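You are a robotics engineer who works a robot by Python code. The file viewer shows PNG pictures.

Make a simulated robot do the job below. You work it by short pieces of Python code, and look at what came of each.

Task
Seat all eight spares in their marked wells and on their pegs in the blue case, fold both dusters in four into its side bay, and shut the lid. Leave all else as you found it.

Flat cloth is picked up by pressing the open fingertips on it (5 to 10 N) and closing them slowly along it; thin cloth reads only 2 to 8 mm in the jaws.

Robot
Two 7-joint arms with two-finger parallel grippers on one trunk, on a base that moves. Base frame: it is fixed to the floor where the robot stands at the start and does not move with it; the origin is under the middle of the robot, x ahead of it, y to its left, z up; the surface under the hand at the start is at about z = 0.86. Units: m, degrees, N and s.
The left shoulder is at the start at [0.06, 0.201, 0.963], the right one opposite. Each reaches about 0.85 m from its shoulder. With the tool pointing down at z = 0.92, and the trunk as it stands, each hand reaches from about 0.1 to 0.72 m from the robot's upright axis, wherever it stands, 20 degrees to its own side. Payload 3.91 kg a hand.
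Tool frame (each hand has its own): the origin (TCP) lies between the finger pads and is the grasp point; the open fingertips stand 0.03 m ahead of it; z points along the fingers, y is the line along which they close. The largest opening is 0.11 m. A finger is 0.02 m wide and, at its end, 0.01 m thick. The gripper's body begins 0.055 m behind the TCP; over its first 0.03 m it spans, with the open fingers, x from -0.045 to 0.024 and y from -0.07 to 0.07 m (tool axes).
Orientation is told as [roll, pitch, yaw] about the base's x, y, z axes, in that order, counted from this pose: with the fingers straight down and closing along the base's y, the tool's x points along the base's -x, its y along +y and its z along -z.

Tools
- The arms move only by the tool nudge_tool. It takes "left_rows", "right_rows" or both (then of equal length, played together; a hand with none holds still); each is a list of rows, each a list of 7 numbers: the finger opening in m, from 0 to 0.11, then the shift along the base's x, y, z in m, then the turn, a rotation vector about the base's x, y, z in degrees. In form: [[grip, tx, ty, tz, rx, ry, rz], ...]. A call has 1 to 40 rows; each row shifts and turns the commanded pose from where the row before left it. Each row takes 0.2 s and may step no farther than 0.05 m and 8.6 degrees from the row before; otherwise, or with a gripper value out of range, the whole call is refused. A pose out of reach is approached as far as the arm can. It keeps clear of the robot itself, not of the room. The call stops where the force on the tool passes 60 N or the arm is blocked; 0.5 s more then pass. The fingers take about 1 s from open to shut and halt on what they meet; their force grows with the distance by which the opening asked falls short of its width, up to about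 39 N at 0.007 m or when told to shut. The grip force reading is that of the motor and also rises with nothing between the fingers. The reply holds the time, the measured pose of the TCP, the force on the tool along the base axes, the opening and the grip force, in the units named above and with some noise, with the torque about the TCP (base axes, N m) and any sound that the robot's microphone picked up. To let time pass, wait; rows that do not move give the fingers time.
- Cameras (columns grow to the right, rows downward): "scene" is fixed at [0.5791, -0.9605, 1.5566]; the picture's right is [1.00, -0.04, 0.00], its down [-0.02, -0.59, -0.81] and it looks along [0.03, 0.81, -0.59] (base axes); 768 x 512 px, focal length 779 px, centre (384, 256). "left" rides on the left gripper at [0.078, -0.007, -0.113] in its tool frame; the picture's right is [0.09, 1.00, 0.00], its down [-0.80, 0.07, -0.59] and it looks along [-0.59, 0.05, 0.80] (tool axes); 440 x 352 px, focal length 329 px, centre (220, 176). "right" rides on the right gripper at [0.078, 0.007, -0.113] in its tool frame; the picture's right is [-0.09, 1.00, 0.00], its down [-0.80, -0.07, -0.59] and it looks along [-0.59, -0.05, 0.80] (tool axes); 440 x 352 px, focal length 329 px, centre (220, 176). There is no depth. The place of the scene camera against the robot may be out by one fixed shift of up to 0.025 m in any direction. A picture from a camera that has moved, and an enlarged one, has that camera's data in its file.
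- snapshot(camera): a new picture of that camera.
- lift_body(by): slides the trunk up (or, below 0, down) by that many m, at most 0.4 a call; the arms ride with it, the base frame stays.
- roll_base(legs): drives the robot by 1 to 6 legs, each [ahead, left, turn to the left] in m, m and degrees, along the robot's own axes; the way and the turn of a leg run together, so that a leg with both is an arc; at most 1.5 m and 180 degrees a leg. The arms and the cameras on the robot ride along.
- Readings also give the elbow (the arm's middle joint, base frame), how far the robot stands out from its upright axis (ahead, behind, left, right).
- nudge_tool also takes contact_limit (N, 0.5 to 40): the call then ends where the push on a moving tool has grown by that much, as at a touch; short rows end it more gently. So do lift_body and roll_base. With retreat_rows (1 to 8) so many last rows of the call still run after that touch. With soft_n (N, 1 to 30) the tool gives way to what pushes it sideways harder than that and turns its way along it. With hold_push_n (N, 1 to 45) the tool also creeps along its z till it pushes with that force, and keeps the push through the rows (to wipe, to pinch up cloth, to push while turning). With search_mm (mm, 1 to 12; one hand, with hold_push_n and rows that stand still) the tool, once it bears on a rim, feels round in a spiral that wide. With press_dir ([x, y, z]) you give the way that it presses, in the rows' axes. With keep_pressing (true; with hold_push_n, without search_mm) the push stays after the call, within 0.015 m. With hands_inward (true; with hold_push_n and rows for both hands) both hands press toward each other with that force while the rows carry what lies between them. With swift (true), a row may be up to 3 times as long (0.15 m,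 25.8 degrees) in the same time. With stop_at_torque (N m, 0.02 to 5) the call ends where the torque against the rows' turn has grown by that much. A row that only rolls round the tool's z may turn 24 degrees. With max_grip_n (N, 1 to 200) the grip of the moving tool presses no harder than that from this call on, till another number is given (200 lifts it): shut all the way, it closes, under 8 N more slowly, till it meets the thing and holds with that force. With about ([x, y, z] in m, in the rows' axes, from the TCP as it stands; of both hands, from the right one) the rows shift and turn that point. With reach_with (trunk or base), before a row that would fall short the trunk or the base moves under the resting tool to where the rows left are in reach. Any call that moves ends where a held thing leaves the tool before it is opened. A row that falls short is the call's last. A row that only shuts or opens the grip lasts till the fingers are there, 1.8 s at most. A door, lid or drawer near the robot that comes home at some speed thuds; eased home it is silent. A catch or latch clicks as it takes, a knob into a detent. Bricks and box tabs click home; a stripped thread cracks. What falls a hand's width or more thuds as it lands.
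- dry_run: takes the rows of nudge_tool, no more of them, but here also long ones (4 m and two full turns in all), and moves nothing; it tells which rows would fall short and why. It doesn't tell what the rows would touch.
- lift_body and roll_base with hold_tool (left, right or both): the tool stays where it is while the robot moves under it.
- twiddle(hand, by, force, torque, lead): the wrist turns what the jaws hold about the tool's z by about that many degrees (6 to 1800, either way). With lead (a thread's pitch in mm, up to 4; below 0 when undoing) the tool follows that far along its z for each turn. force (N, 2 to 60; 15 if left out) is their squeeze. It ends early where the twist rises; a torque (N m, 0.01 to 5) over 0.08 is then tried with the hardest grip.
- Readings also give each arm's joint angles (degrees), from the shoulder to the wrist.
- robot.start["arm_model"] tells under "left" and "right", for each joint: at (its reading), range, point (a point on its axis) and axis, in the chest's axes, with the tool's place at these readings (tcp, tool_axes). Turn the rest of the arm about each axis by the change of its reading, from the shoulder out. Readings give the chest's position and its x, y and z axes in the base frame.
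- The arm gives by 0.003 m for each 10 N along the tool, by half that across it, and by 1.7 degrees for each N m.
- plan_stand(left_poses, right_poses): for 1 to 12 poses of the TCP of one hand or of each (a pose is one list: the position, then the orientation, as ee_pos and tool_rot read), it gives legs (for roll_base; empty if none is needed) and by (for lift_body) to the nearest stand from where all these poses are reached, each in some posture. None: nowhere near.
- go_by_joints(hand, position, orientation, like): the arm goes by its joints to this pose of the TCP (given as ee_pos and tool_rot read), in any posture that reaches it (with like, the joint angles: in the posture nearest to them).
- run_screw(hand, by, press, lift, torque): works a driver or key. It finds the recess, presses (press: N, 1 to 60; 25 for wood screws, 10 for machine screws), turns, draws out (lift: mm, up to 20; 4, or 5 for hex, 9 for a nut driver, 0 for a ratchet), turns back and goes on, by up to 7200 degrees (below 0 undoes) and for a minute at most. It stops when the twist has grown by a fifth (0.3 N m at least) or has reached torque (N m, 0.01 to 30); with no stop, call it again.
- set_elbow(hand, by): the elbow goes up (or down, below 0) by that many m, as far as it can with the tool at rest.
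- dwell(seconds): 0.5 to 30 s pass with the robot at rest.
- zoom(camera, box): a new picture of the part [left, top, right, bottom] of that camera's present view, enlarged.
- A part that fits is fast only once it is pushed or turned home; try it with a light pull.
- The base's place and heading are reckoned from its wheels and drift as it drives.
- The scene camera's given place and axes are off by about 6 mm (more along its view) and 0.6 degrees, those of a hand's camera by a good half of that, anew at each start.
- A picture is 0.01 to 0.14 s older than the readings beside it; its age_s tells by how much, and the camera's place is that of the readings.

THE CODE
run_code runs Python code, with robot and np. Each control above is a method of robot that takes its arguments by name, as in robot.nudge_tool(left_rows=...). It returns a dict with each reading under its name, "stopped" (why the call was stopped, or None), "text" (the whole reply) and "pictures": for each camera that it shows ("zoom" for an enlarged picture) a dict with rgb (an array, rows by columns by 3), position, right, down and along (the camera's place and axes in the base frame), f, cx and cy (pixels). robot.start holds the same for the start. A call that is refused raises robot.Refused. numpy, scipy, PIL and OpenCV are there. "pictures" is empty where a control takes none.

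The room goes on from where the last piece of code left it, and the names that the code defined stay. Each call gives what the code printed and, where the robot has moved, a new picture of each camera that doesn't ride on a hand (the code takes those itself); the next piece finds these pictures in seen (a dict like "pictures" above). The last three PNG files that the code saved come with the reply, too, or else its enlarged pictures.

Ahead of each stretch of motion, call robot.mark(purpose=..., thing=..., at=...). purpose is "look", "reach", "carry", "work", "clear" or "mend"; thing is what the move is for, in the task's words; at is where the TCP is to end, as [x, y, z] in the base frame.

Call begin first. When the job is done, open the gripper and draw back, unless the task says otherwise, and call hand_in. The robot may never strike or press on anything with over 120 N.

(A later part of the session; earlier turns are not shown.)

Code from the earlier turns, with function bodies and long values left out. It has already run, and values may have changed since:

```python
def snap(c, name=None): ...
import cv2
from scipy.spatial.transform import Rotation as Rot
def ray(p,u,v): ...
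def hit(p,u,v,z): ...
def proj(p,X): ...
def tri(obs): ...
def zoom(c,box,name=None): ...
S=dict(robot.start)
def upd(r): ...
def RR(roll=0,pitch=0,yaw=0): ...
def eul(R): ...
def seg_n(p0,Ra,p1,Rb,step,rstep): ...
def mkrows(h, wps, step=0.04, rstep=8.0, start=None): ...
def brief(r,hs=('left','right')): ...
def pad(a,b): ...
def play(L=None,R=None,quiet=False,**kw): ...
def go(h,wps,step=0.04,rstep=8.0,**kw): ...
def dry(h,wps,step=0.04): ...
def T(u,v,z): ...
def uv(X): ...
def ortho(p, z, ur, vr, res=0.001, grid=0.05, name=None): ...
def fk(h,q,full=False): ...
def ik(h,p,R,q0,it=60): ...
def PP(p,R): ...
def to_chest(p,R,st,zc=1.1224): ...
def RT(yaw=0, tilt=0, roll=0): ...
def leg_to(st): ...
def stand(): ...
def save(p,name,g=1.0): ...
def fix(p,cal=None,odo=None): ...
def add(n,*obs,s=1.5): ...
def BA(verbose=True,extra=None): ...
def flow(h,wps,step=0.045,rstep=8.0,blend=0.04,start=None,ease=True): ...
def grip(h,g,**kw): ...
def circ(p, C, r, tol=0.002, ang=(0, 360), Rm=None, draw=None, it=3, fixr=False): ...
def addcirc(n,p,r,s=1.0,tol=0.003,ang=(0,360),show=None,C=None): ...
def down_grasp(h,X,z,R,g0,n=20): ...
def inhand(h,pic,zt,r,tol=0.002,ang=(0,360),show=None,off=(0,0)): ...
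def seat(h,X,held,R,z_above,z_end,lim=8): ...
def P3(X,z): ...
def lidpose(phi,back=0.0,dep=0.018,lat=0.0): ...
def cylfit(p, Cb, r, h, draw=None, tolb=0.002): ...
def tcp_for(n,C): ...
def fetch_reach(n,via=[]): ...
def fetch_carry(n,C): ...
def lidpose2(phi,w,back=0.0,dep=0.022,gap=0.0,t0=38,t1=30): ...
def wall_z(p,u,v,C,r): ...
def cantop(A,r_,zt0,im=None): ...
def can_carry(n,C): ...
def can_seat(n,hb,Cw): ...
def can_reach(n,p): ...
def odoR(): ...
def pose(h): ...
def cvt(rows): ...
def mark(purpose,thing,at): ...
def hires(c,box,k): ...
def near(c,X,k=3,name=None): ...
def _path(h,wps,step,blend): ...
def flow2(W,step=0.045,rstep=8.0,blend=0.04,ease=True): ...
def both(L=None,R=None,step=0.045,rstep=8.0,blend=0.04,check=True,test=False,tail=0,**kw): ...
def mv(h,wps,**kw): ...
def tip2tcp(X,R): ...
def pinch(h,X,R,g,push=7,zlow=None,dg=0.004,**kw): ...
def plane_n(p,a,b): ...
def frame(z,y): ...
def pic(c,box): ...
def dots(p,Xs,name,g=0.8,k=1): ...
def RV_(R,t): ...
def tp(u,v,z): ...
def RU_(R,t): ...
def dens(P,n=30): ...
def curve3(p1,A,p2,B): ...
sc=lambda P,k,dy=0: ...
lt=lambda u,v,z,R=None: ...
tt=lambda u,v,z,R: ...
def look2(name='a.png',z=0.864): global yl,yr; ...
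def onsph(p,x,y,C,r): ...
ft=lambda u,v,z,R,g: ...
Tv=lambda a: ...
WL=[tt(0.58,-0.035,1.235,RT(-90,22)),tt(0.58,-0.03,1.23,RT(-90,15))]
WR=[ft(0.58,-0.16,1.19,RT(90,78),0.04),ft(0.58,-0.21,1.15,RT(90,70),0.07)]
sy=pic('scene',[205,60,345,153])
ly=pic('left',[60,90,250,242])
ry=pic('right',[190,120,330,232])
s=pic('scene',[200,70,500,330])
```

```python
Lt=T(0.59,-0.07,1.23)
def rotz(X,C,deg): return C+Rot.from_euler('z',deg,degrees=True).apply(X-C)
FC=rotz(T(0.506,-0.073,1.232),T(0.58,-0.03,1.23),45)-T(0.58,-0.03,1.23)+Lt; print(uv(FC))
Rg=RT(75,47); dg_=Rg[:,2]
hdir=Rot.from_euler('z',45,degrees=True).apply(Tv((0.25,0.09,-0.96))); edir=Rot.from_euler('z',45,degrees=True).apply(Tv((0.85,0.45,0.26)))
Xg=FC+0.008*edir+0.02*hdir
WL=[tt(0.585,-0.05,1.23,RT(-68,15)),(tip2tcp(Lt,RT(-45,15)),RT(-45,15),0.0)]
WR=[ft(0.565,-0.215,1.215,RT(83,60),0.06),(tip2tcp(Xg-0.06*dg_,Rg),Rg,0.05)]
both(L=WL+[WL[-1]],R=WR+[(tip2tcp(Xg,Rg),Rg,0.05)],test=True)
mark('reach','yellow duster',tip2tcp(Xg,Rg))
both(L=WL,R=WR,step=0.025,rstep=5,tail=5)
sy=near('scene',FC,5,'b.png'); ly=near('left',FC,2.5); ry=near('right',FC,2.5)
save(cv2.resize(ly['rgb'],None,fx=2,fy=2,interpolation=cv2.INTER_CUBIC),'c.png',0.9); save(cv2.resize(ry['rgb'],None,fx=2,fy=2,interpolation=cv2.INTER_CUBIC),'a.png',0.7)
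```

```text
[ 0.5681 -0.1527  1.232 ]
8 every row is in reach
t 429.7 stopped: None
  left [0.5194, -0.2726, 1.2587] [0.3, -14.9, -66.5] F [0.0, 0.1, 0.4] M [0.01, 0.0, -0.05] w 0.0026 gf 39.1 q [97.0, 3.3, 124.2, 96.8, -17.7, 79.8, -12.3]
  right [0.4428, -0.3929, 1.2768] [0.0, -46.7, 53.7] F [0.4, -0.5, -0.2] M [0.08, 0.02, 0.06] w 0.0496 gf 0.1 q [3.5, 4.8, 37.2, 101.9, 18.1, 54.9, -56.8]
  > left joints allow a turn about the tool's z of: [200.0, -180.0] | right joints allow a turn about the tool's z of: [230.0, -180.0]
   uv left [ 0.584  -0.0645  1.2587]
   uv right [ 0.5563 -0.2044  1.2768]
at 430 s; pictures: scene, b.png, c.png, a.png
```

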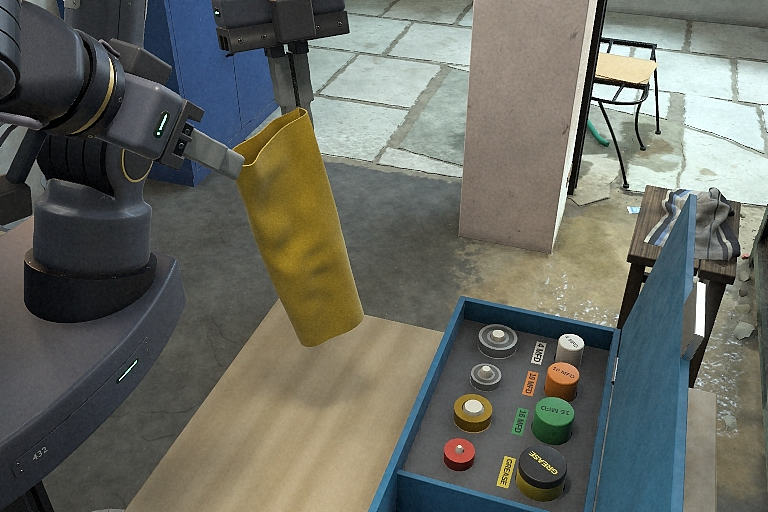

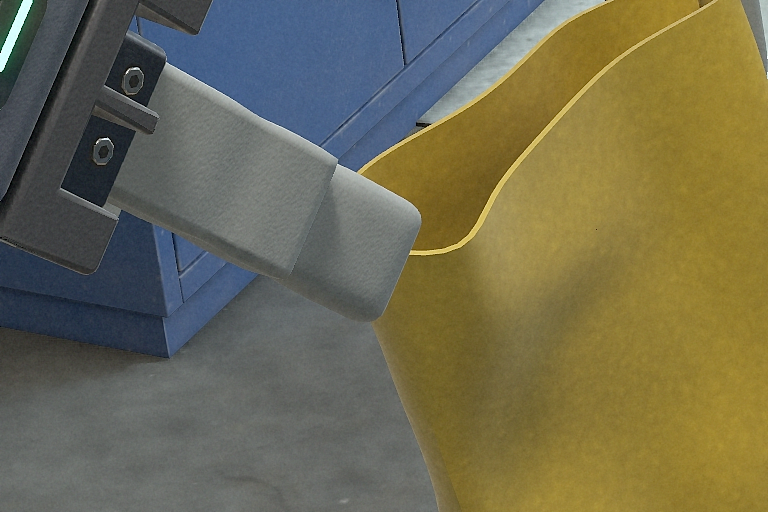

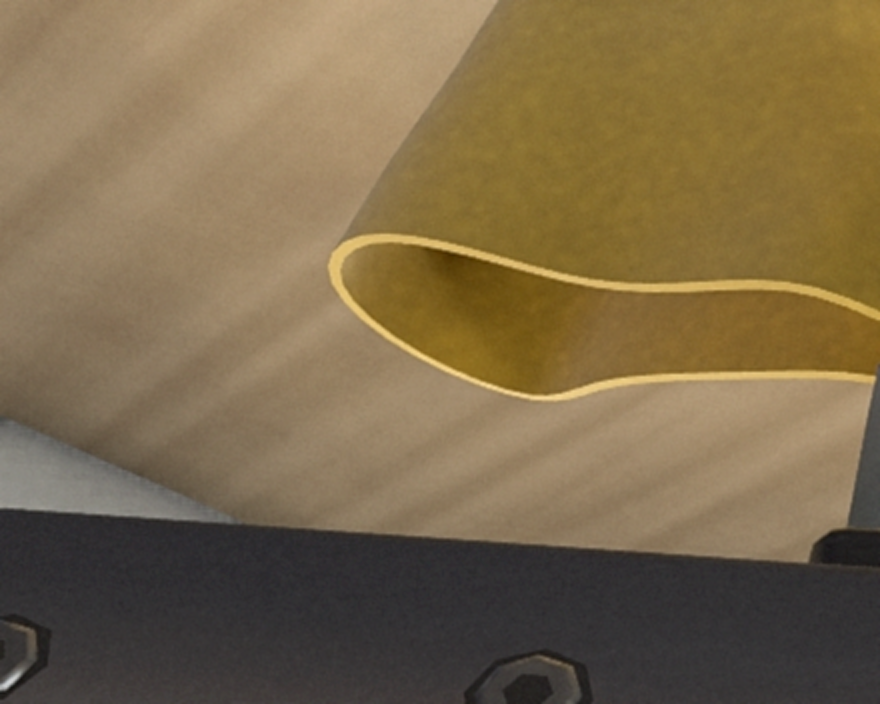

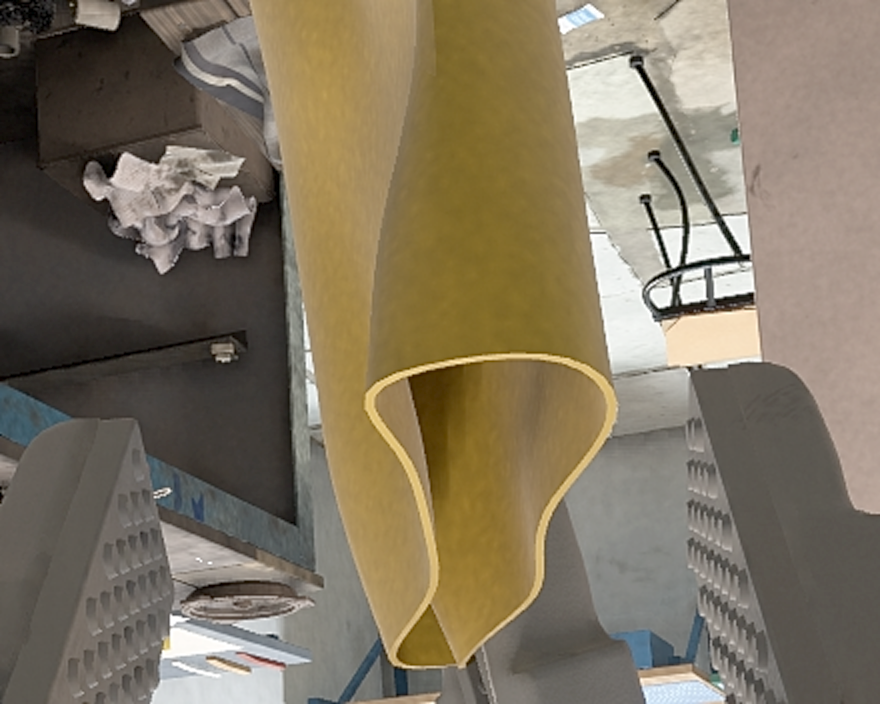

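```python
print('outer');O=curve3(fix(ly),sc([(860,378),(760,374),(620,380),(540,398),(450,372),(380,330),(340,285)],2),fix(ry),sc([(392,660),(415,620),(434,580),(428,520),(405,455),(370,405),(400,375),(480,357),(545,358)],2))
print('inner');I=curve3(fix(ly),sc([(870,313),(780,286),(620,287),(480,257),(390,238),(345,245),(333,268)],2),fix(ry),sc([(465,660),(520,610),(538,580),(543,520),(590,450),(612,405),(590,370),(545,358),(480,357)],2))
pl,Rl=pose('left'); S0=pl+0.01*Rl[:,2]-0.012*Rl[:,0]; print(uv(S0))
loop=np.vstack([S0,O,I[::-1],S0]); L_=np.r_[0,np.cumsum(np.linalg.norm(np.diff(loop,axis=0),axis=1))]; print(L_[-1])
FM=np.array([np.interp(L_[-1]/2,L_,loop[:,k]) for k in range(3)]); print('mid',uv(FM))
```

```text
outer
(430.0, 189.0) [215. 293.] [ 0.5879 -0.1005  1.2485] 0.1
(380.0, 187.0) [215. 274.] [ 0.5841 -0.1112  1.2452] 0.0
(310.0, 190.0) [206. 237.] [ 0.58   -0.13    1.2395] 0.0
(270.0, 199.0) [190. 210.] [ 0.5789 -0.144   1.236 ] 0.0
(225.0, 186.0) [208. 186.] [ 0.5716 -0.1514  1.2333] 0.0
(190.0, 165.0) [244. 179.] [ 0.5628 -0.1511  1.2331] 0.1
(170.0, 142.5) [272. 179.] [ 0.5565 -0.1479  1.233 ] 0.7
inner
(435.0, 156.5) [256. 308.] [ 0.5788 -0.0889  1.2524] 0.2
(390.0, 143.0) [267. 293.] [ 0.5735 -0.0952  1.2494] 0.0
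(310.0, 143.5) [271. 264.] [ 0.5676 -0.1117  1.2447] 0.0
(240.0, 128.5) [250. 179.] [ 0.565  -0.1376  1.2286] 0.0
(195.0, 119.0) [302. 211.] [ 0.5537 -0.1318  1.2371] 0.0
(172.5, 122.5) [295. 185.] [ 0.553  -0.1411  1.2333] 0.0
(166.5, 134.0) [288. 183.] [ 0.5539 -0.1447  1.2338] 0.1
[ 0.5903 -0.0771  1.2519]
0.2040581172518414
mid [ 0.5537 -0.1437  1.2336]
at 430 s; pictures: none, as the robot has not moved
```

```python
Xg=T(0.5635,-0.151,1.233)+0.006*edir+0.022*hdir; print(uv(Xg),uv(hdir),uv(edir))
mv('right',[(tip2tcp(Xg,Rg),Rg,0.05,0.018)],tail=1)
a=pic('right',[130,60,310,204]); b=near('left',Xg,2.5)
grip('right',0.0)
c=pic('right',[130,60,310,204]); d_=near('left',Xg,2.5)
save(np.concatenate([np.concatenate([a['rgb'],b['rgb']],1),np.concatenate([c['rgb'],d_['rgb']],1)],0),'a.png',0.8)
```

```text
[ 0.5677 -0.1402  1.2134] [ 0.1131  0.2404 -0.96  ] [0.2828 0.9192 0.26  ]
t 431.4 stopped: None
  right [0.4633, -0.3542, 1.2339] [0.5, -47.1, 53.3] F [0.3, -0.5, -0.2] M [0.07, 0.03, 0.07] w 0.0496 gf 0.0 q [-1.7, 12.0, 38.1, 106.1, 13.2, 43.0, -52.0]
  > right joints allow a turn about the tool's z of: [230.0, -180.0]
   uv right [ 0.5613 -0.1609  1.2339]
t 432.6 stopped: None
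  right [0.4634, -0.3544, 1.2339] [0.2, -47.3, 53.5] F [0.3, -0.8, -0.3] M [0.12, 0.01, 0.06] w 0.0026 gf 38.9 q [-1.5, 11.9, 38.1, 106.3, 13.4, 42.7, -52.4]
  > right joints allow a turn about the tool's z of: [230.0, -180.0]
at 433 s; pictures: scene, a.png
```

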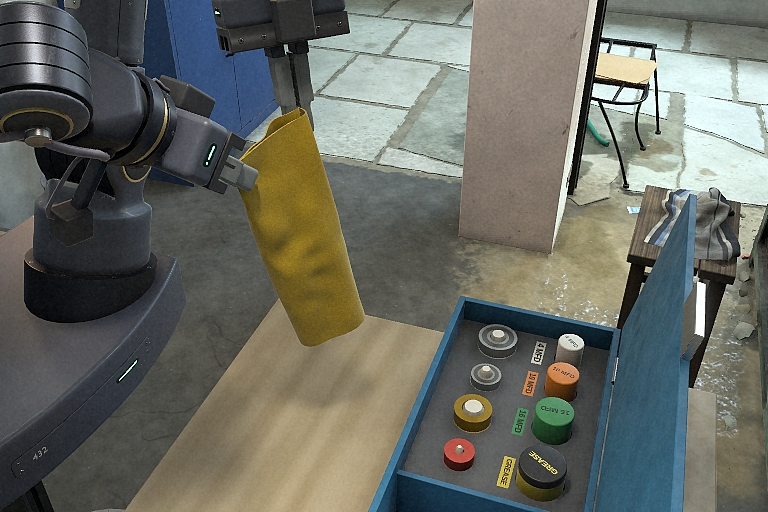

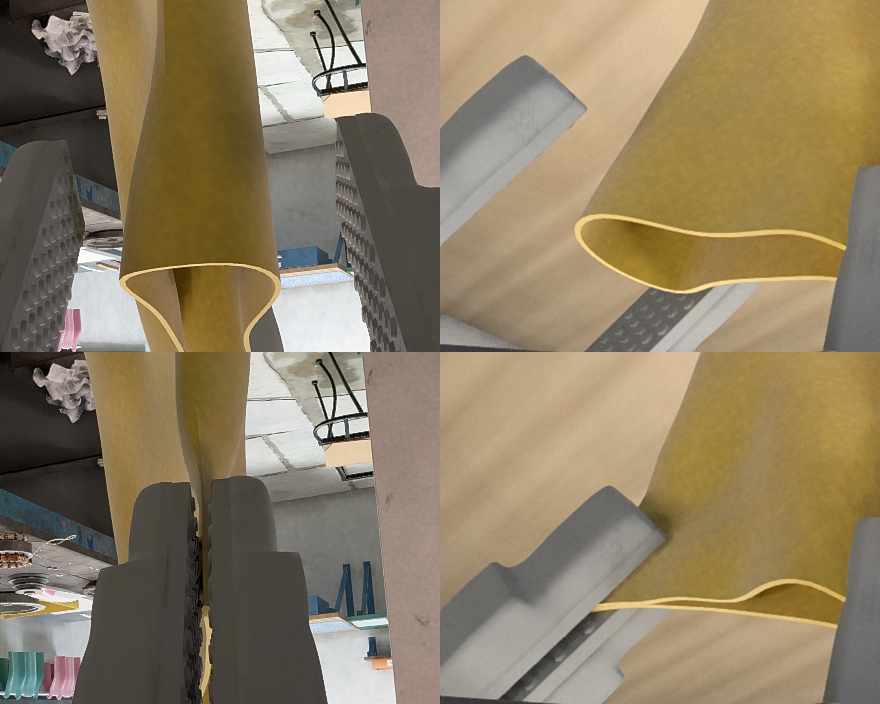

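```python
WL=[tt(0.60,-0.075,1.23,RT(-68,15)),tt(0.62,-0.08,1.23,RT(-90,14))]
WR=[tt(0.595,-0.16,1.222,RT(83,34)),tt(0.62,-0.177,1.23,RT(90,20))]
both(L=WL,R=WR,test=True)
mark('work','yellow duster',WL[-1][0])
both(L=WL,R=WR,step=0.025,rstep=5,tail=5)
sy=hires('scene',[200,100,500,420],2); save(sy['rgb'][100:900,300:1100],'b.png',0.7)
ly=hires('left',[0,0,440,352],1); ry=hires('right',[0,0,440,352],1); save(np.concatenate([ly['rgb'],ry['rgb']],1),'a.png',0.8)
```

```text
7 every row is in reach
t 436.0 stopped: None
  left [0.5499, -0.2935, 1.2589] [-0.3, -14.2, -110.9] F [-0.8, -1.6, 0.5] M [0.04, -0.05, 0.04] w 0.0026 gf 39.0 q [112.7, -15.8, 117.3, 84.3, 8.0, 87.6, -79.1]
  right [0.5087, -0.3999, 1.2582] [0.1, -19.8, 68.7] F [0.8, 1.1, 0.2] M [0.11, 0.01, -0.05] w 0.0026 gf 39.2 q [-16.9, 29.5, 31.6, 72.7, -13.9, 83.4, -48.2]
  > left joints allow a turn about the tool's z of: [100.0, -290.0] | right joints allow a turn about the tool's z of: [240.0, -150.0]
   uv left [ 0.62   -0.0729  1.2589]
   uv right [ 0.6202 -0.187   1.2582]
at 436 s; pictures: scene, b.png, a.png
```

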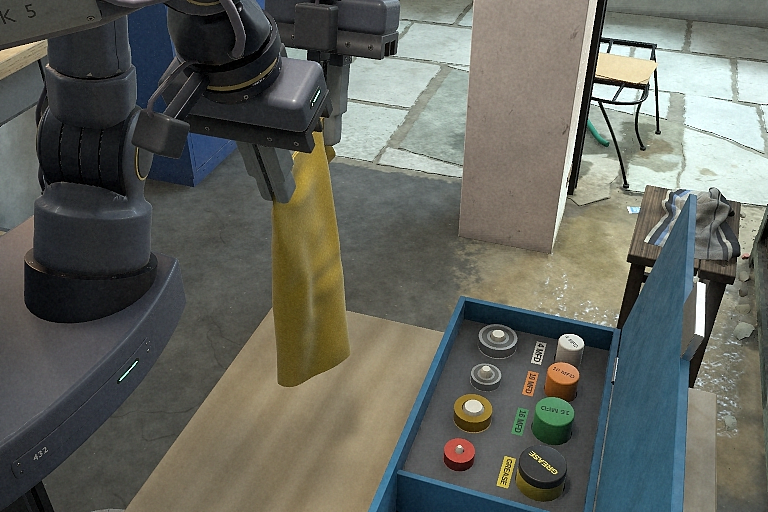

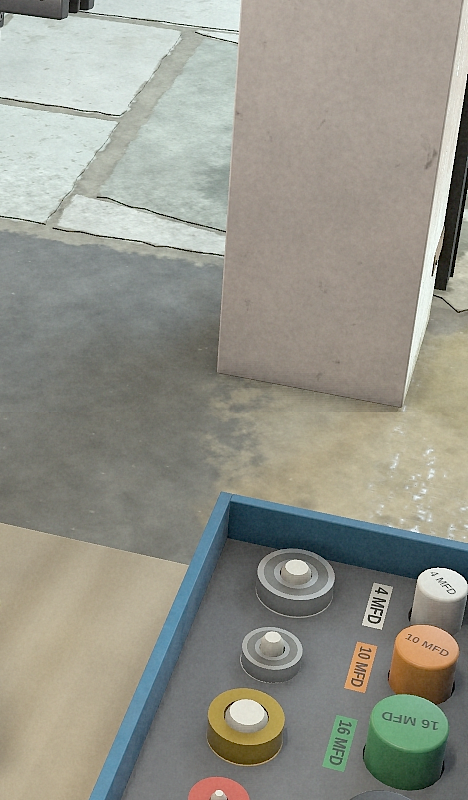

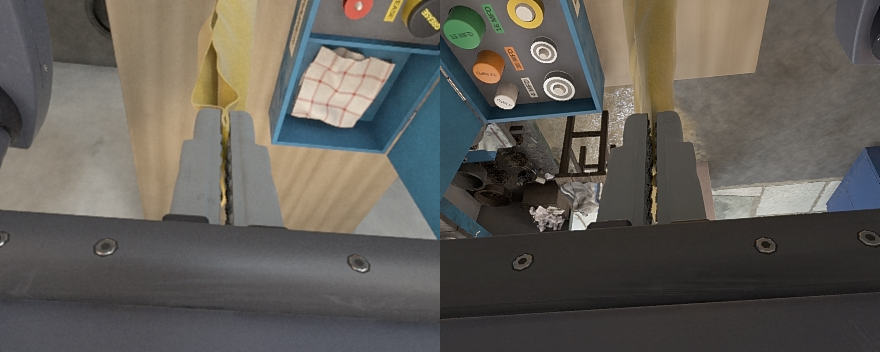

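```python
s1=pic('scene',[245,310,385,403]); s2=pic('scene',[150,130,480,400])
save(np.concatenate([s1['rgb'],s2['rgb']],1),'b.png',0.6)
l=pic('left',[150,0,300,120]); r_=pic('right',[140,0,290,120])
save(cv2.resize(np.concatenate([l['rgb'],r_['rgb']],1),None,fx=1.7,fy=1.7,interpolation=cv2.INTER_CUBIC),'a.png',0.9)
for P in [(283,386),(349,357)]:
    print([uv(hit(fix(seen['scene']|{'cam':'scene'}),*P,z)) for z in (0.98,0.99,1.0,1.01)])
```

```text
[array([ 0.5943, -0.1617,  0.98  ]), array([ 0.5993, -0.1704,  0.99  ]), array([ 0.6043, -0.1791,  1.    ]), array([ 0.6093, -0.1878,  1.01  ])]
[array([ 0.6434, -0.098 ,  0.98  ]), array([ 0.6475, -0.1078,  0.99  ]), array([ 0.6517, -0.1176,  1.    ]), array([ 0.6559, -0.1273,  1.01  ])]
at 436 s; pictures: b.png, a.png
```

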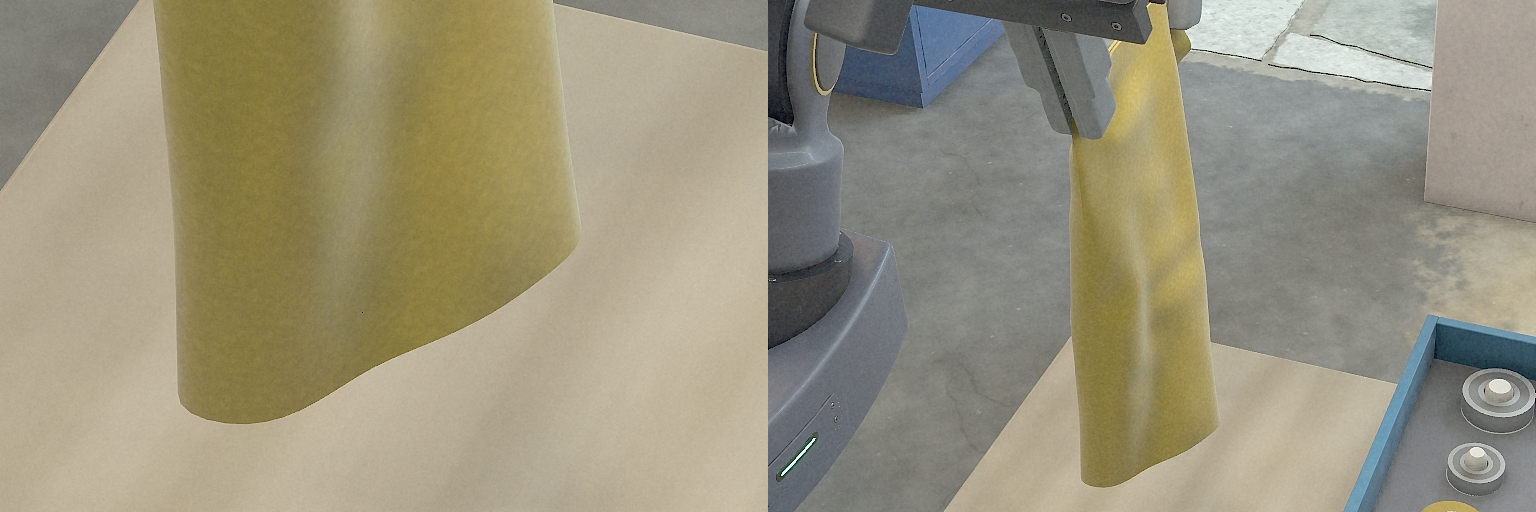

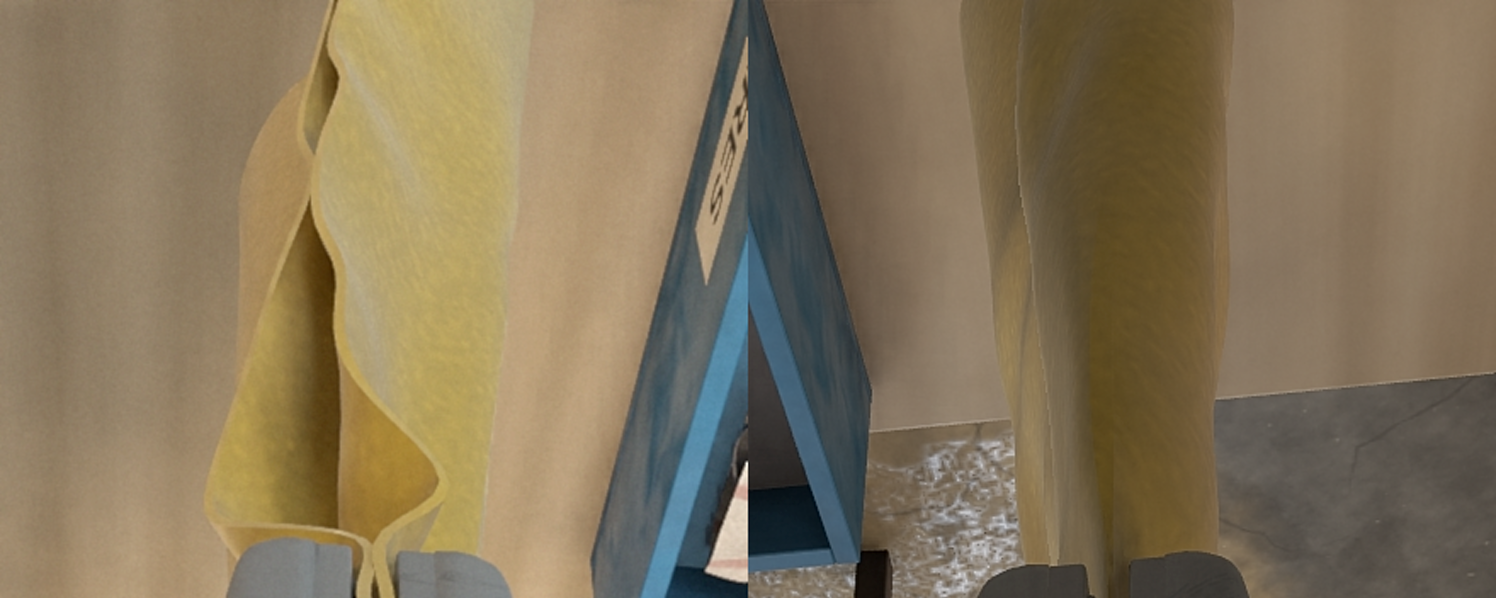

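```python
WL=[tt(0.74,-0.17,1.22,RT(-90,1))]
WR=[tt(0.74,-0.266,1.22,RT(90,24))]
both(L=WL,R=WR,test=True)
mark('carry','yellow duster',T(0.755,-0.22,1.17))
both(L=WL,R=WR,step=0.02,tail=6)
s1=near('scene',T(0.74,-0.22,1.02),4,'b.png')
l=pic('left',[150,0,300,120]); r_=pic('right',[140,0,290,120])
save(cv2.resize(np.concatenate([l['rgb'],r_['rgb']],1),None,fx=1.7,fy=1.7,interpolation=cv2.INTER_CUBIC),'a.png',0.9)
```

```text
5 every row is in reach
t 439.9 stopped: None
  left [0.6265, -0.4272, 1.2498] [-0.1, -0.9, -111.3] F [-0.4, -0.3, 0.1] M [0.03, -0.05, 0.03] w 0.0026 gf 38.7 q [129.2, -55.6, 102.9, 47.0, 36.4, 104.6, -86.1]
  right [0.5865, -0.5289, 1.2477] [0.1, -23.9, 68.7] F [0.1, -0.2, -0.3] M [0.05, 0.0, -0.04] w 0.0026 gf 39.1 q [-7.8, 42.2, 29.1, 48.5, -14.8, 93.1, -65.8]
  > left joints allow a turn about the tool's z of: [80.0, -260.0] | right joints allow a turn about the tool's z of: [250.0, -110.0]
   uv left [ 0.7399 -0.1697  1.2498]
   uv right [ 0.7395 -0.279   1.2477]
at 440 s; pictures: scene, b.png, a.png
```

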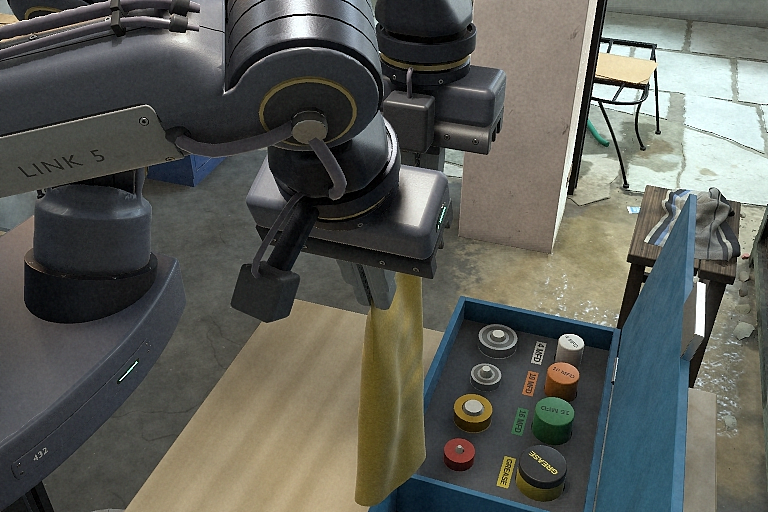

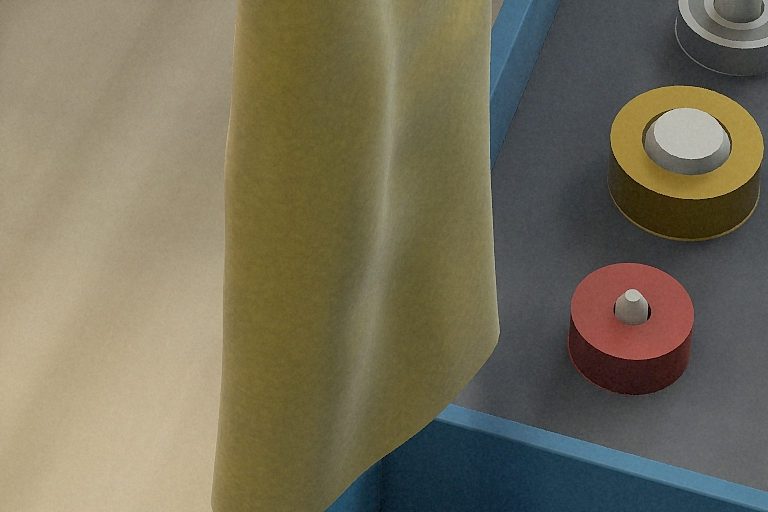

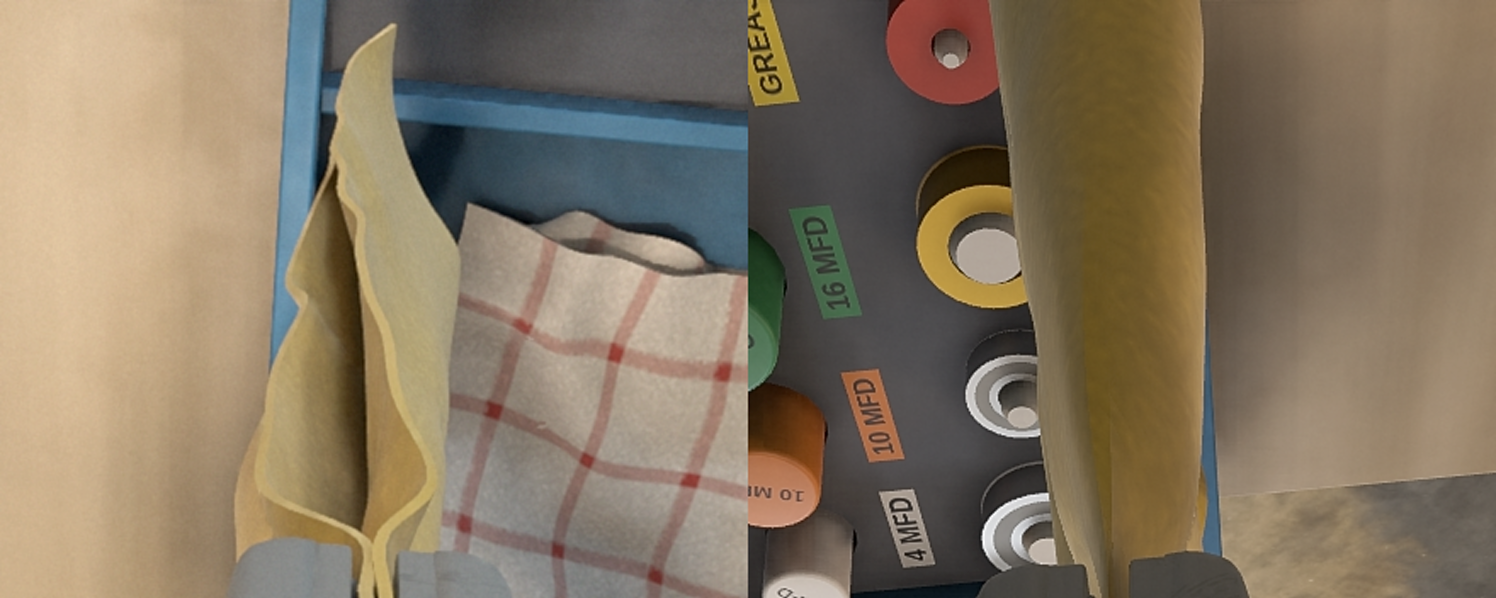

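```python
for P in [(392,25),(420,170),(460,250)]:
    print([uv(hit(fix(l),P[0]/1.7,P[1]/1.7,z)) for z in (0.98,0.99)])
sc_=fix(seen['scene']|{'cam':'scene'})
for P in [(357,502),(366,506),(395,487),(425,455)]:
    print([uv(hit(sc_,*P,z)) for z in (0.98,0.99)])
for P in [(468,203),(745,270)]: print('checked',uv(hit(fix(l),P[0]/1.7,P[1]/1.7,0.885)))
VL,VR=-0.220,-0.316
def pair(u,z,t,vl=VL,vr=VR): return tt(u,vl,z,RV_(RT(-90,1),t)),tt(u,vr,z,RV_(RT(90,24),t))
path=[(0.757,1.20,5),(0.757,1.135,8),(0.79,1.105,12),(0.85,1.06,18),(0.895,1.005,22),(0.86,1.0,22),(0.825,0.985,22),(0.80,0.95,20),(0.79,0.91,20)]
P_=[pair(*p) for p in path]
both(L=[p[0] for p in P_],R=[p[1] for p in P_],test=True,step=0.025)
print(S)
```

```text
1.369]\nleft joints allow a turn about the tool's z of: [80.0, -260.0]\nright joints allow a turn about the tool's z of: [250.0, -110.0]\ntrunk travel left (down, up): [-0.567, 0.023]\nrobot x, y, heading: [0.1151, -0.2448, -27.0]\nstands out: [0.61, 0.29, 0.3, 0.34]\nchest position: [0.1141, -0.2464, 1.1232]\nchest axes: [[0.8921, -0.4518, -0.0024], [0.4518, 0.8921, 0.0004], [0.002, -0.0015, 1.0]]", 'time_s': 439.9, 'left_ee_pos': [0.6265, -0.4272, 1.2498], 'left_tool_rot': [-0.1, -0.9, -111.3], 'left_force': [-0.4, -0.3, 0.1], 'left_moment': [0.03, -0.05, 0.03], 'left_width': 0.0026, 'left_finger_force': 38.7, 'left_joint angles': [129.2, -55.6, 102.9, 47.0, 36.4, 104.6, -86.1], 'left_elbow': [0.352, -0.295, 1.377], 'right_ee_pos': [0.5865, -0.5289, 1.2477], 'right_tool_rot': [0.1, -23.9, 68.7], 'right_force': [0.1, -0.2, -0.3], 'right_moment': [0.05, 0.0, -0.04], 'right_width': 0.0026, 'right_finger_force': 39.1, 'right_joint angles': [-7.8, 42.2, 29.1, 48.5, -14.8, 93.1, -65.8], 'right_elbow': [0.249, -0.604, 1.369], 'trunk travel left (down, up)': [-0.567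, 0.023], 'robot x, y, heading': [0.1151, -0.2448, -27.0], 'stands out': [0.61, 0.29, 0.3, 0.34], 'chest position': [0.1141, -0.2464, 1.1232], 'chest axes': [[0.8921, -0.4518, -0.0024], [0.4518, 0.8921, 0.0004], [0.002, -0.0015, 1.0]], 'pictures': {'scene': {'position': array([ 0.5791, -0.9605,  1.5566]), 'right': array([ 0.9992, -0.0401,  0.    ]), 'down': array([-0.0238, -0.5915, -0.806 ]), 'along': array([ 0.0323,  0.8053, -0.592 ]), 'f': 778.7, 'cx': 384.0, 'cy': 256.0, 'age_s': 0.077, 'rgb': array([[[ 70,  77,  83],
        [ 73,  76,  84],
        [ 69,  75,  81],
        ...,
        [113, 118, 109],
        [111, 117, 110],
        [106, 116, 108]],

       [[ 72,  75,  83],
        [ 66,  70,  74],
        [ 63,  69,  74],
        ...,
        [113, 121, 112],
        [116, 124, 115],
        [112, 119, 111]],

       [[ 70,  74,  82],
        [ 64,  69,  73],
        [ 60,  67,  70],
        ...,
        [110, 118, 110],
        [109, 117, 107],
        [115, 122, 113]],

       ...,

       [[ 23,  24,  25],
        [ 22,  23,  24],
        [ 20,  22,  19],
        ...,
        [ 69,  72,  65],
        [ 70,  72,  67],
        [ 67,  69,  66]],

       [[ 23,  24,  25],
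        [ 24,  26,  25],
        [ 21,  23,  21],
        ...,
        [ 65,  68,  61],
        [ 66,  68,  62],
        [ 64,  69,  62]],

       [[ 21,  24,  25],
        [ 23,  26,  25],
        [ 24,  27,  26],
        ...,
        [ 64,  64,  59],
        [ 62,  63,  58],
        [ 64,  67,  60]]], shape=(512, 768, 3), dtype=uint8), 'cam': 'scene'}, 'right': {'position': array([ 0.2613, -0.4261,  1.3098]), 'right': array([0.0887, 0.9961, 0.0008]), 'down': array([ 0.8015, -0.0718,  0.5937]), 'along': array([ 0.5914, -0.052 , -0.8048]), 'f': 329.3, 'cx': 220.0, 'cy': 176.0, 'age_s': 0.031, 'rgb': array([[[159, 133, 101],
        [159, 132, 101],
        [158, 132, 101],
        ...,
        [ 89,  82,  73],
        [ 84,  77,  70],
        [ 79,  73,  65]],

       [[159, 132, 101],
        [158, 132, 100],
        [158, 132, 101],
        ...,
        [ 87,  80,  72],
        [ 85,  77,  70],
        [ 81,  74,  67]],

       [[158, 131, 101],
        [159, 132, 101],
        [159, 133, 101],
        ...,
        [ 87,  79,  72],
        [ 86,  78,  71],
        [ 85,  78,  70]],

       ...,

       [[ 42,  39,  41],
        [ 41,  40,  41],
        [ 41,  39,  40],
        ...,
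        [ 40,  37,  40],
        [ 42,  39,  42],
        [ 41,  39,  41]],

       [[ 42,  39,  41],
        [ 42,  40,  41],
        [ 43,  41,  43],
        ...,
        [ 46,  44,  46],
        [ 41,  38,  41],
        [ 41,  39,  42]],

       [[ 43,  41,  42],
        [ 43,  41,  42],
        [ 42,  40,  42],
        ...,
        [ 51,  48,  52],
        [ 44,  42,  44],
        [ 44,  43,  44]]], shape=(352, 440, 3), dtype=uint8)}, 'left': {'position': array([ 0.3683, -0.0165,  1.2693]), 'right': array([-0.0869,  0.9962,  0.0016]), 'down': array([0.8017, 0.069 , 0.5938]), 'along': array([ 0.5914,  0.0528, -0.8046]), 'f': 329.3, 'cx': 220.0, 'cy': 176.0, 'age_s': 0.05, 'rgb': array([[[196, 170, 134],
        [199, 171, 136],
        [200, 172, 137],
        ...,
        [104,  95,  84],
        [103,  93,  82],
        [104,  93,  83]],

       [[197, 172, 135],
        [200, 173, 137],
        [202, 175, 139],
        ...,
        [104,  95,  84],
        [106,  98,  86],
        [106,  98,  86]],

       [[198, 171, 135],
        [198, 171, 135],
        [201, 173, 137],
        ...,
        [105,  96,  83],
        [105,  97,  84],
        [106,  97,  87]],

       ...,

       [[ 63,  64,  71],
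        [ 63,  62,  68],
        [ 62,  62,  66],
        ...,
        [ 71,  64,  66],
        [ 73,  67,  68],
        [ 74,  69,  67]],

       [[ 61,  61,  69],
        [ 61,  61,  66],
        [ 62,  62,  67],
        ...,
        [ 71,  65,  66],
        [ 71,  67,  66],
        [ 73,  68,  66]],

       [[ 61,  60,  69],
        [ 62,  60,  67],
        [ 63,  62,  69],
        ...,
        [ 68,  63,  64],
        [ 69,  65,  63],
        [ 71,  66,  63]]], shape=(352, 440, 3), dtype=uint8)}}, 'arm_model': {'left': {'at': [-40.55, 35.85, 0.94, 48.7, -16.4, 108.33, 37.89], 'range': [[-129.0, 129.0], [-84.0, 118.0], [-147.0, 147.0], [2.0, 152.0], [-164.0, 164.0], [-115.0, 115.0], [-172.0, 172.0]], 'point': [[0.0588, 0.147, -0.151], [0.0586, 0.2023, 0.0001], [0.1036, 0.1944, 0.0906], [0.2085, 0.1757, 0.3019], [0.2832, 0.1174, 0.3334], [0.4419, -0.0064, 0.4005], [0.442, -0.0064, 0.3305]], 'axis': [[-0.0014, 0.3438, 0.9391], [0.6505, 0.7135, -0.2603], [-0.4437, 0.0788, -0.8927], [0.6606, 0.7019, -0.2663], [-0.7478, 0.5838, -0.3161], [0.6149, 0.7886, 0.0016], [-0.0023, -0.0003, 1.0]], 'slides': [False, False, False, False, False, False, False], 'tcp': [0.4423, -0.0064, 0.1955], 'tool_axes': [[-1.0, 0.0011, -0.0023], [0.0011, 1.0, 0.0003], [0.0023, 0.0003, -1.0]]}, 'right': {'at': [-15.01, 2.95, -30.89, 57.55, -19.32, 113.01, -24.45], 'range': [[-129.0, 129.0], [-84.0, 118.0], [-147.0, 147.0], [2.0, 152.0], [-164.0, 164.0], [-115.0, 115.0], [-172.0, 172.0]], 'point': [[0.0588, -0.1454, -0.1507], [0.0586, -0.2005, 0.0005], [0.0635, -0.2338, 0.0961], [0.0749, -0.3117, 0.3193], [0.1584, -0.3497, 0.3585], [0.336, -0.4306, 0.4419], [0.3361, -0.4306, 0.3719]], 'axis': [[0.0014, 0.342, -0.9397], [-0.2595, 0.9076, 0.3299], [0.0483, -0.329, 0.9431], [0.2726, 0.9127, 0.3045], [0.8368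, -0.3811, 0.3932], [0.4143, 0.9101, 0.0003], [0.0023, -0.0007, -1.0]], 'slides': [False, False, False, False, False, False, False], 'tcp': [0.3364, -0.4307, 0.2369], 'tool_axes': [[-1.0, 0.0005, -0.0023], [0.0005, 1.0, -0.0007], [0.0023, -0.0007, -1.0]]}}, "right joints allow a turn about the tool's z of": [250.0, -110.0], "left joints allow a turn about the tool's z of": [80.0, -260.0], 'left_mean force': [-0.5, -0.23, 0.15], 'right_mean force': [0.1, -0.36, -0.27], 'stopped in row 8 (right hand)': "the force on the tool changed by as much as was asked; the commanded pose now lies on the row's line, as far along as the tool got", 'stopped in row 7 (right hand)': "the force on the tool changed by as much as was asked; the commanded pose now lies on the row's line, as far along as the tool got", 'heard': 'thud', 'stopped in row 6 (right hand)': "the force on the tool changed by as much as was asked; the commanded pose now lies on the row's line, as far along as the tool got", 'stopped in row 9 (right hand)': "the force on the tool changed by as much as was asked; the commanded pose now lies on the row's line, as far along as the tool got", 'stopped in row 6 (left hand)': "the force on the tool changed by as much as was asked; the commanded pose now lies on the row's line, as far along as the tool got", 'stopped in row 5 (right hand)': "the force on the tool changed by as much as was asked; the commanded pose now lies on the row's line, as far along as the tool got"}
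at 441 s; pictures: scene
```

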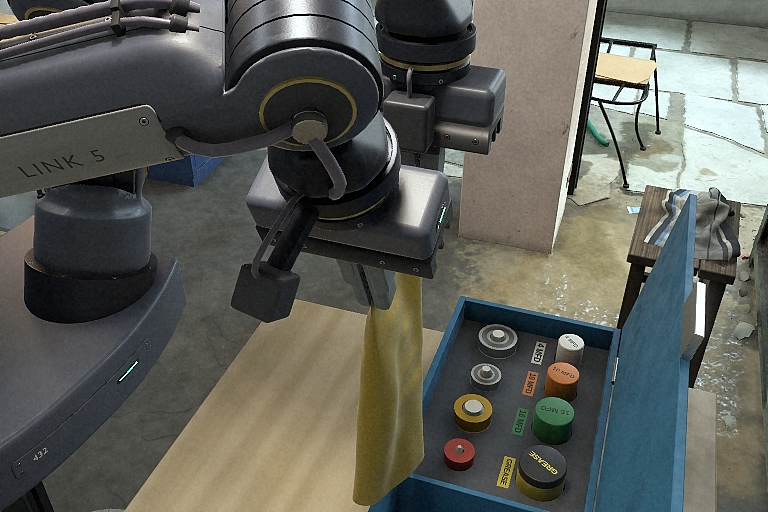

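```python
for P in [(392,25),(420,170),(460,250)]:
    print([uv(hit(fix(l),P[0]/1.7,P[1]/1.7,z)) for z in (0.98,0.99)])
for P in [(357,502),(366,506),(395,487),(425,455)]:
    print([uv(hit(sc_,*P,z)) for z in (0.98,0.99)])
for P in [(468,203),(745,270)]: print('checked',uv(hit(fix(l),P[0]/1.7,P[1]/1.7,0.885)))
both(L=[p[0] for p in P_],R=[p[1] for p in P_],test=True,step=0.025)
X=tri([(fix(l),460/1.7,250/1.7),(sc_,421,458)]); print(uv(X[0]),X[1])
```

```text
[array([ 0.7446, -0.1618,  0.98  ]), array([ 0.7442, -0.16  ,  0.99  ])]
[array([ 0.7536, -0.1893,  0.98  ]), array([ 0.753 , -0.1868,  0.99  ])]
[array([ 0.7643, -0.2052,  0.98  ]), array([ 0.7635, -0.2023,  0.99  ])]
[array([ 0.7192, -0.2706,  0.98  ]), array([ 0.7221, -0.2774,  0.99  ])]
[array([ 0.7283, -0.2719,  0.98  ]), array([ 0.731 , -0.2787,  0.99  ])]
[array([ 0.7461, -0.2439,  0.98  ]), array([ 0.7485, -0.2512,  0.99  ])]
[array([ 0.7612, -0.1996,  0.98  ]), array([ 0.7633, -0.2077,  0.99  ])]
checked [ 0.773  -0.2206  0.885 ]
checked [ 0.8526 -0.2314  0.885 ]
19 left hand would fall short: row 10, 11, 12 (row 10: joint 1 at its end (1 is at the shoulder); short by 0.006 m and 0.0 degrees; another posture of the arm reaches the last pose; with reach_with the robot looks for a place from which the rows are in reach)
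[ 0.7616 -0.2053  0.9822] [array([-6.9,  1.3]), array([2.8, 0.1])]
at 441 s; pictures: scene
```

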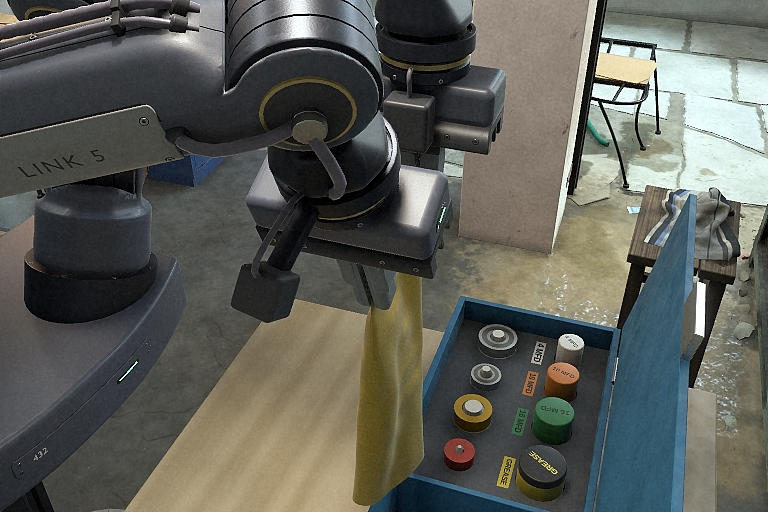

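```python
def pair(u,z,t,tl=10,tr=20,vl=VL,vr=VR): return tt(u,vl,z,RV_(RT(-90,tl),t)),tt(u,vr,z,RV_(RT(90,tr),t))
path1=[(0.756,1.20,4,6,22),(0.756,1.127,8),(0.80,1.112,14),(0.85,1.07,21),(0.897,1.005,26)]
path2=[(0.865,1.0,26),(0.83,0.985,24),(0.805,0.95,22),(0.796,0.912,22)]
P_=[pair(*p) for p in path1+path2]
both(L=[p[0] for p in P_],R=[p[1] for p in P_],test=True,step=0.025)
```

```text
19 left hand would fall short: row 11, 12 (row 11: joint 1 at its end (1 is at the shoulder); short by 0.019 m and 1.0 degrees; another posture of the arm reaches the last pose; with reach_with the robot looks for a place from which the rows are in reach)
at 441 s; pictures: scene
```

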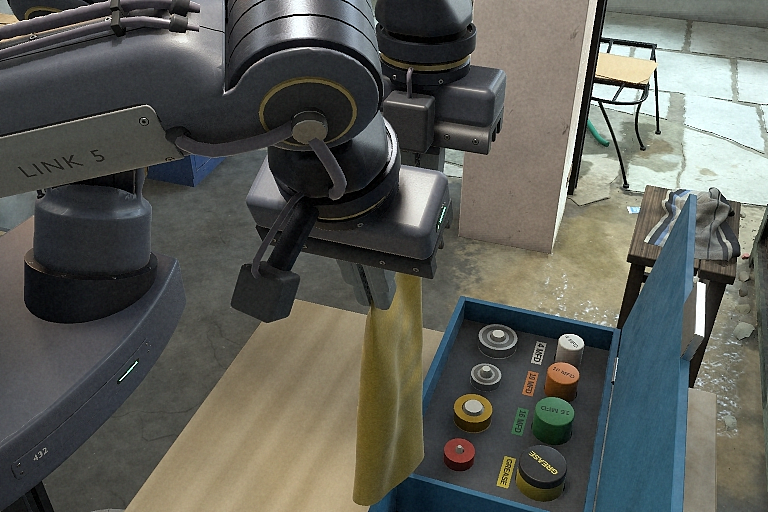

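```python
for tl,tr,tf,vl in [(0,24,27,-0.221),(0,24,30,-0.221),(-3,26,27,-0.221),(0,24,34,-0.221)]:
    path1=[(0.756,1.20,4),(0.756,1.127,8),(0.80,1.112,16),(0.85,1.07,tf-4),(0.897,1.005,tf)]
    path2=[(0.865,1.0,tf),(0.83,0.985,24),(0.805,0.95,22),(0.796,0.912,22)]
    P_=[pair(*p,tl=tl,tr=tr,vl=vl,vr=vl-0.096) for p in path1+path2]
    both(L=[p[0] for p in P_],R=[p[1] for p in P_],test=True,step=0.025)
```

```text
19 left hand would fall short: row 12 (row 12: joint 1, 2 at its end (1 is at the shoulder); short by 0.009 m and 0.0 degrees; another posture of the arm reaches the last pose; with reach_with the robot looks for a place from which the rows are in reach)
19 every row is in reach
19 left hand would fall short: row 12 (row 12: joint 1, 2 at its end (1 is at the shoulder); short by 0.007 m and 0.0 degrees; another posture of the arm reaches the last pose; with reach_with the robot looks for a place from which the rows are in reach)
19 every row is in reach
at 441 s; pictures: scene
```

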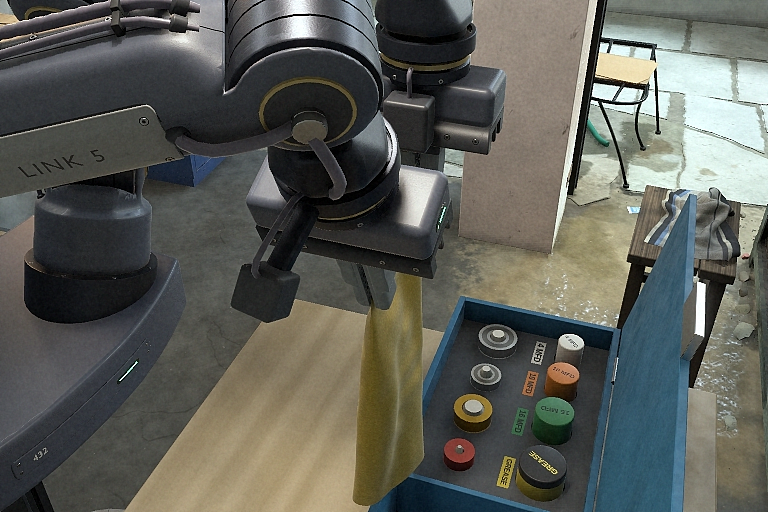

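```python
VL,VR=-0.221,-0.317
pr_=lambda u,z,t,**k:pair(u,z,t,tl=0,tr=24,vl=k.get('vl',VL),vr=k.get('vr',VR))
P_=[pr_(0.757,1.21,3),pr_(0.757,1.15,7)]
mark('carry','yellow duster',P_[-1][0][0])
both(L=[p[0] for p in P_],R=[p[1] for p in P_],step=0.018,blend=0.015,tail=4)
l=pic('left',[130,0,330,160]); r_=pic('right',[110,0,310,160])
save(cv2.resize(np.concatenate([l['rgb'],r_['rgb']],1),None,fx=1.7,fy=1.7,interpolation=cv2.INTER_CUBIC),'a.png',0.8)
```

```text
t 443.1 stopped: None
  left [0.6201, -0.4797, 1.1794] [7.0, 0.0, -111.1] F [-0.3, -0.3, -0.1] M [0.03, 0.0, 0.03] w 0.0026 gf 39.7 q [121.9, -65.0, 97.3, 57.8, 44.4, 89.9, -86.5]
  right [0.5813, -0.5812, 1.1768] [-7.5, -23.8, 71.8] F [0.4, -0.5, -0.1] M [0.1, 0.07, 0.0] w 0.0026 gf 39.5 q [3.0, 38.5, 29.0, 64.4, -15.2, 75.7, -75.2]
  > left joints allow a turn about the tool's z of: [100.0, -260.0] | right joints allow a turn about the tool's z of: [270.0, -110.0]
   uv left [ 0.753  -0.221   1.1794]
   uv right [ 0.7536 -0.3296  1.1768]
at 443 s; pictures: scene, a.png
```

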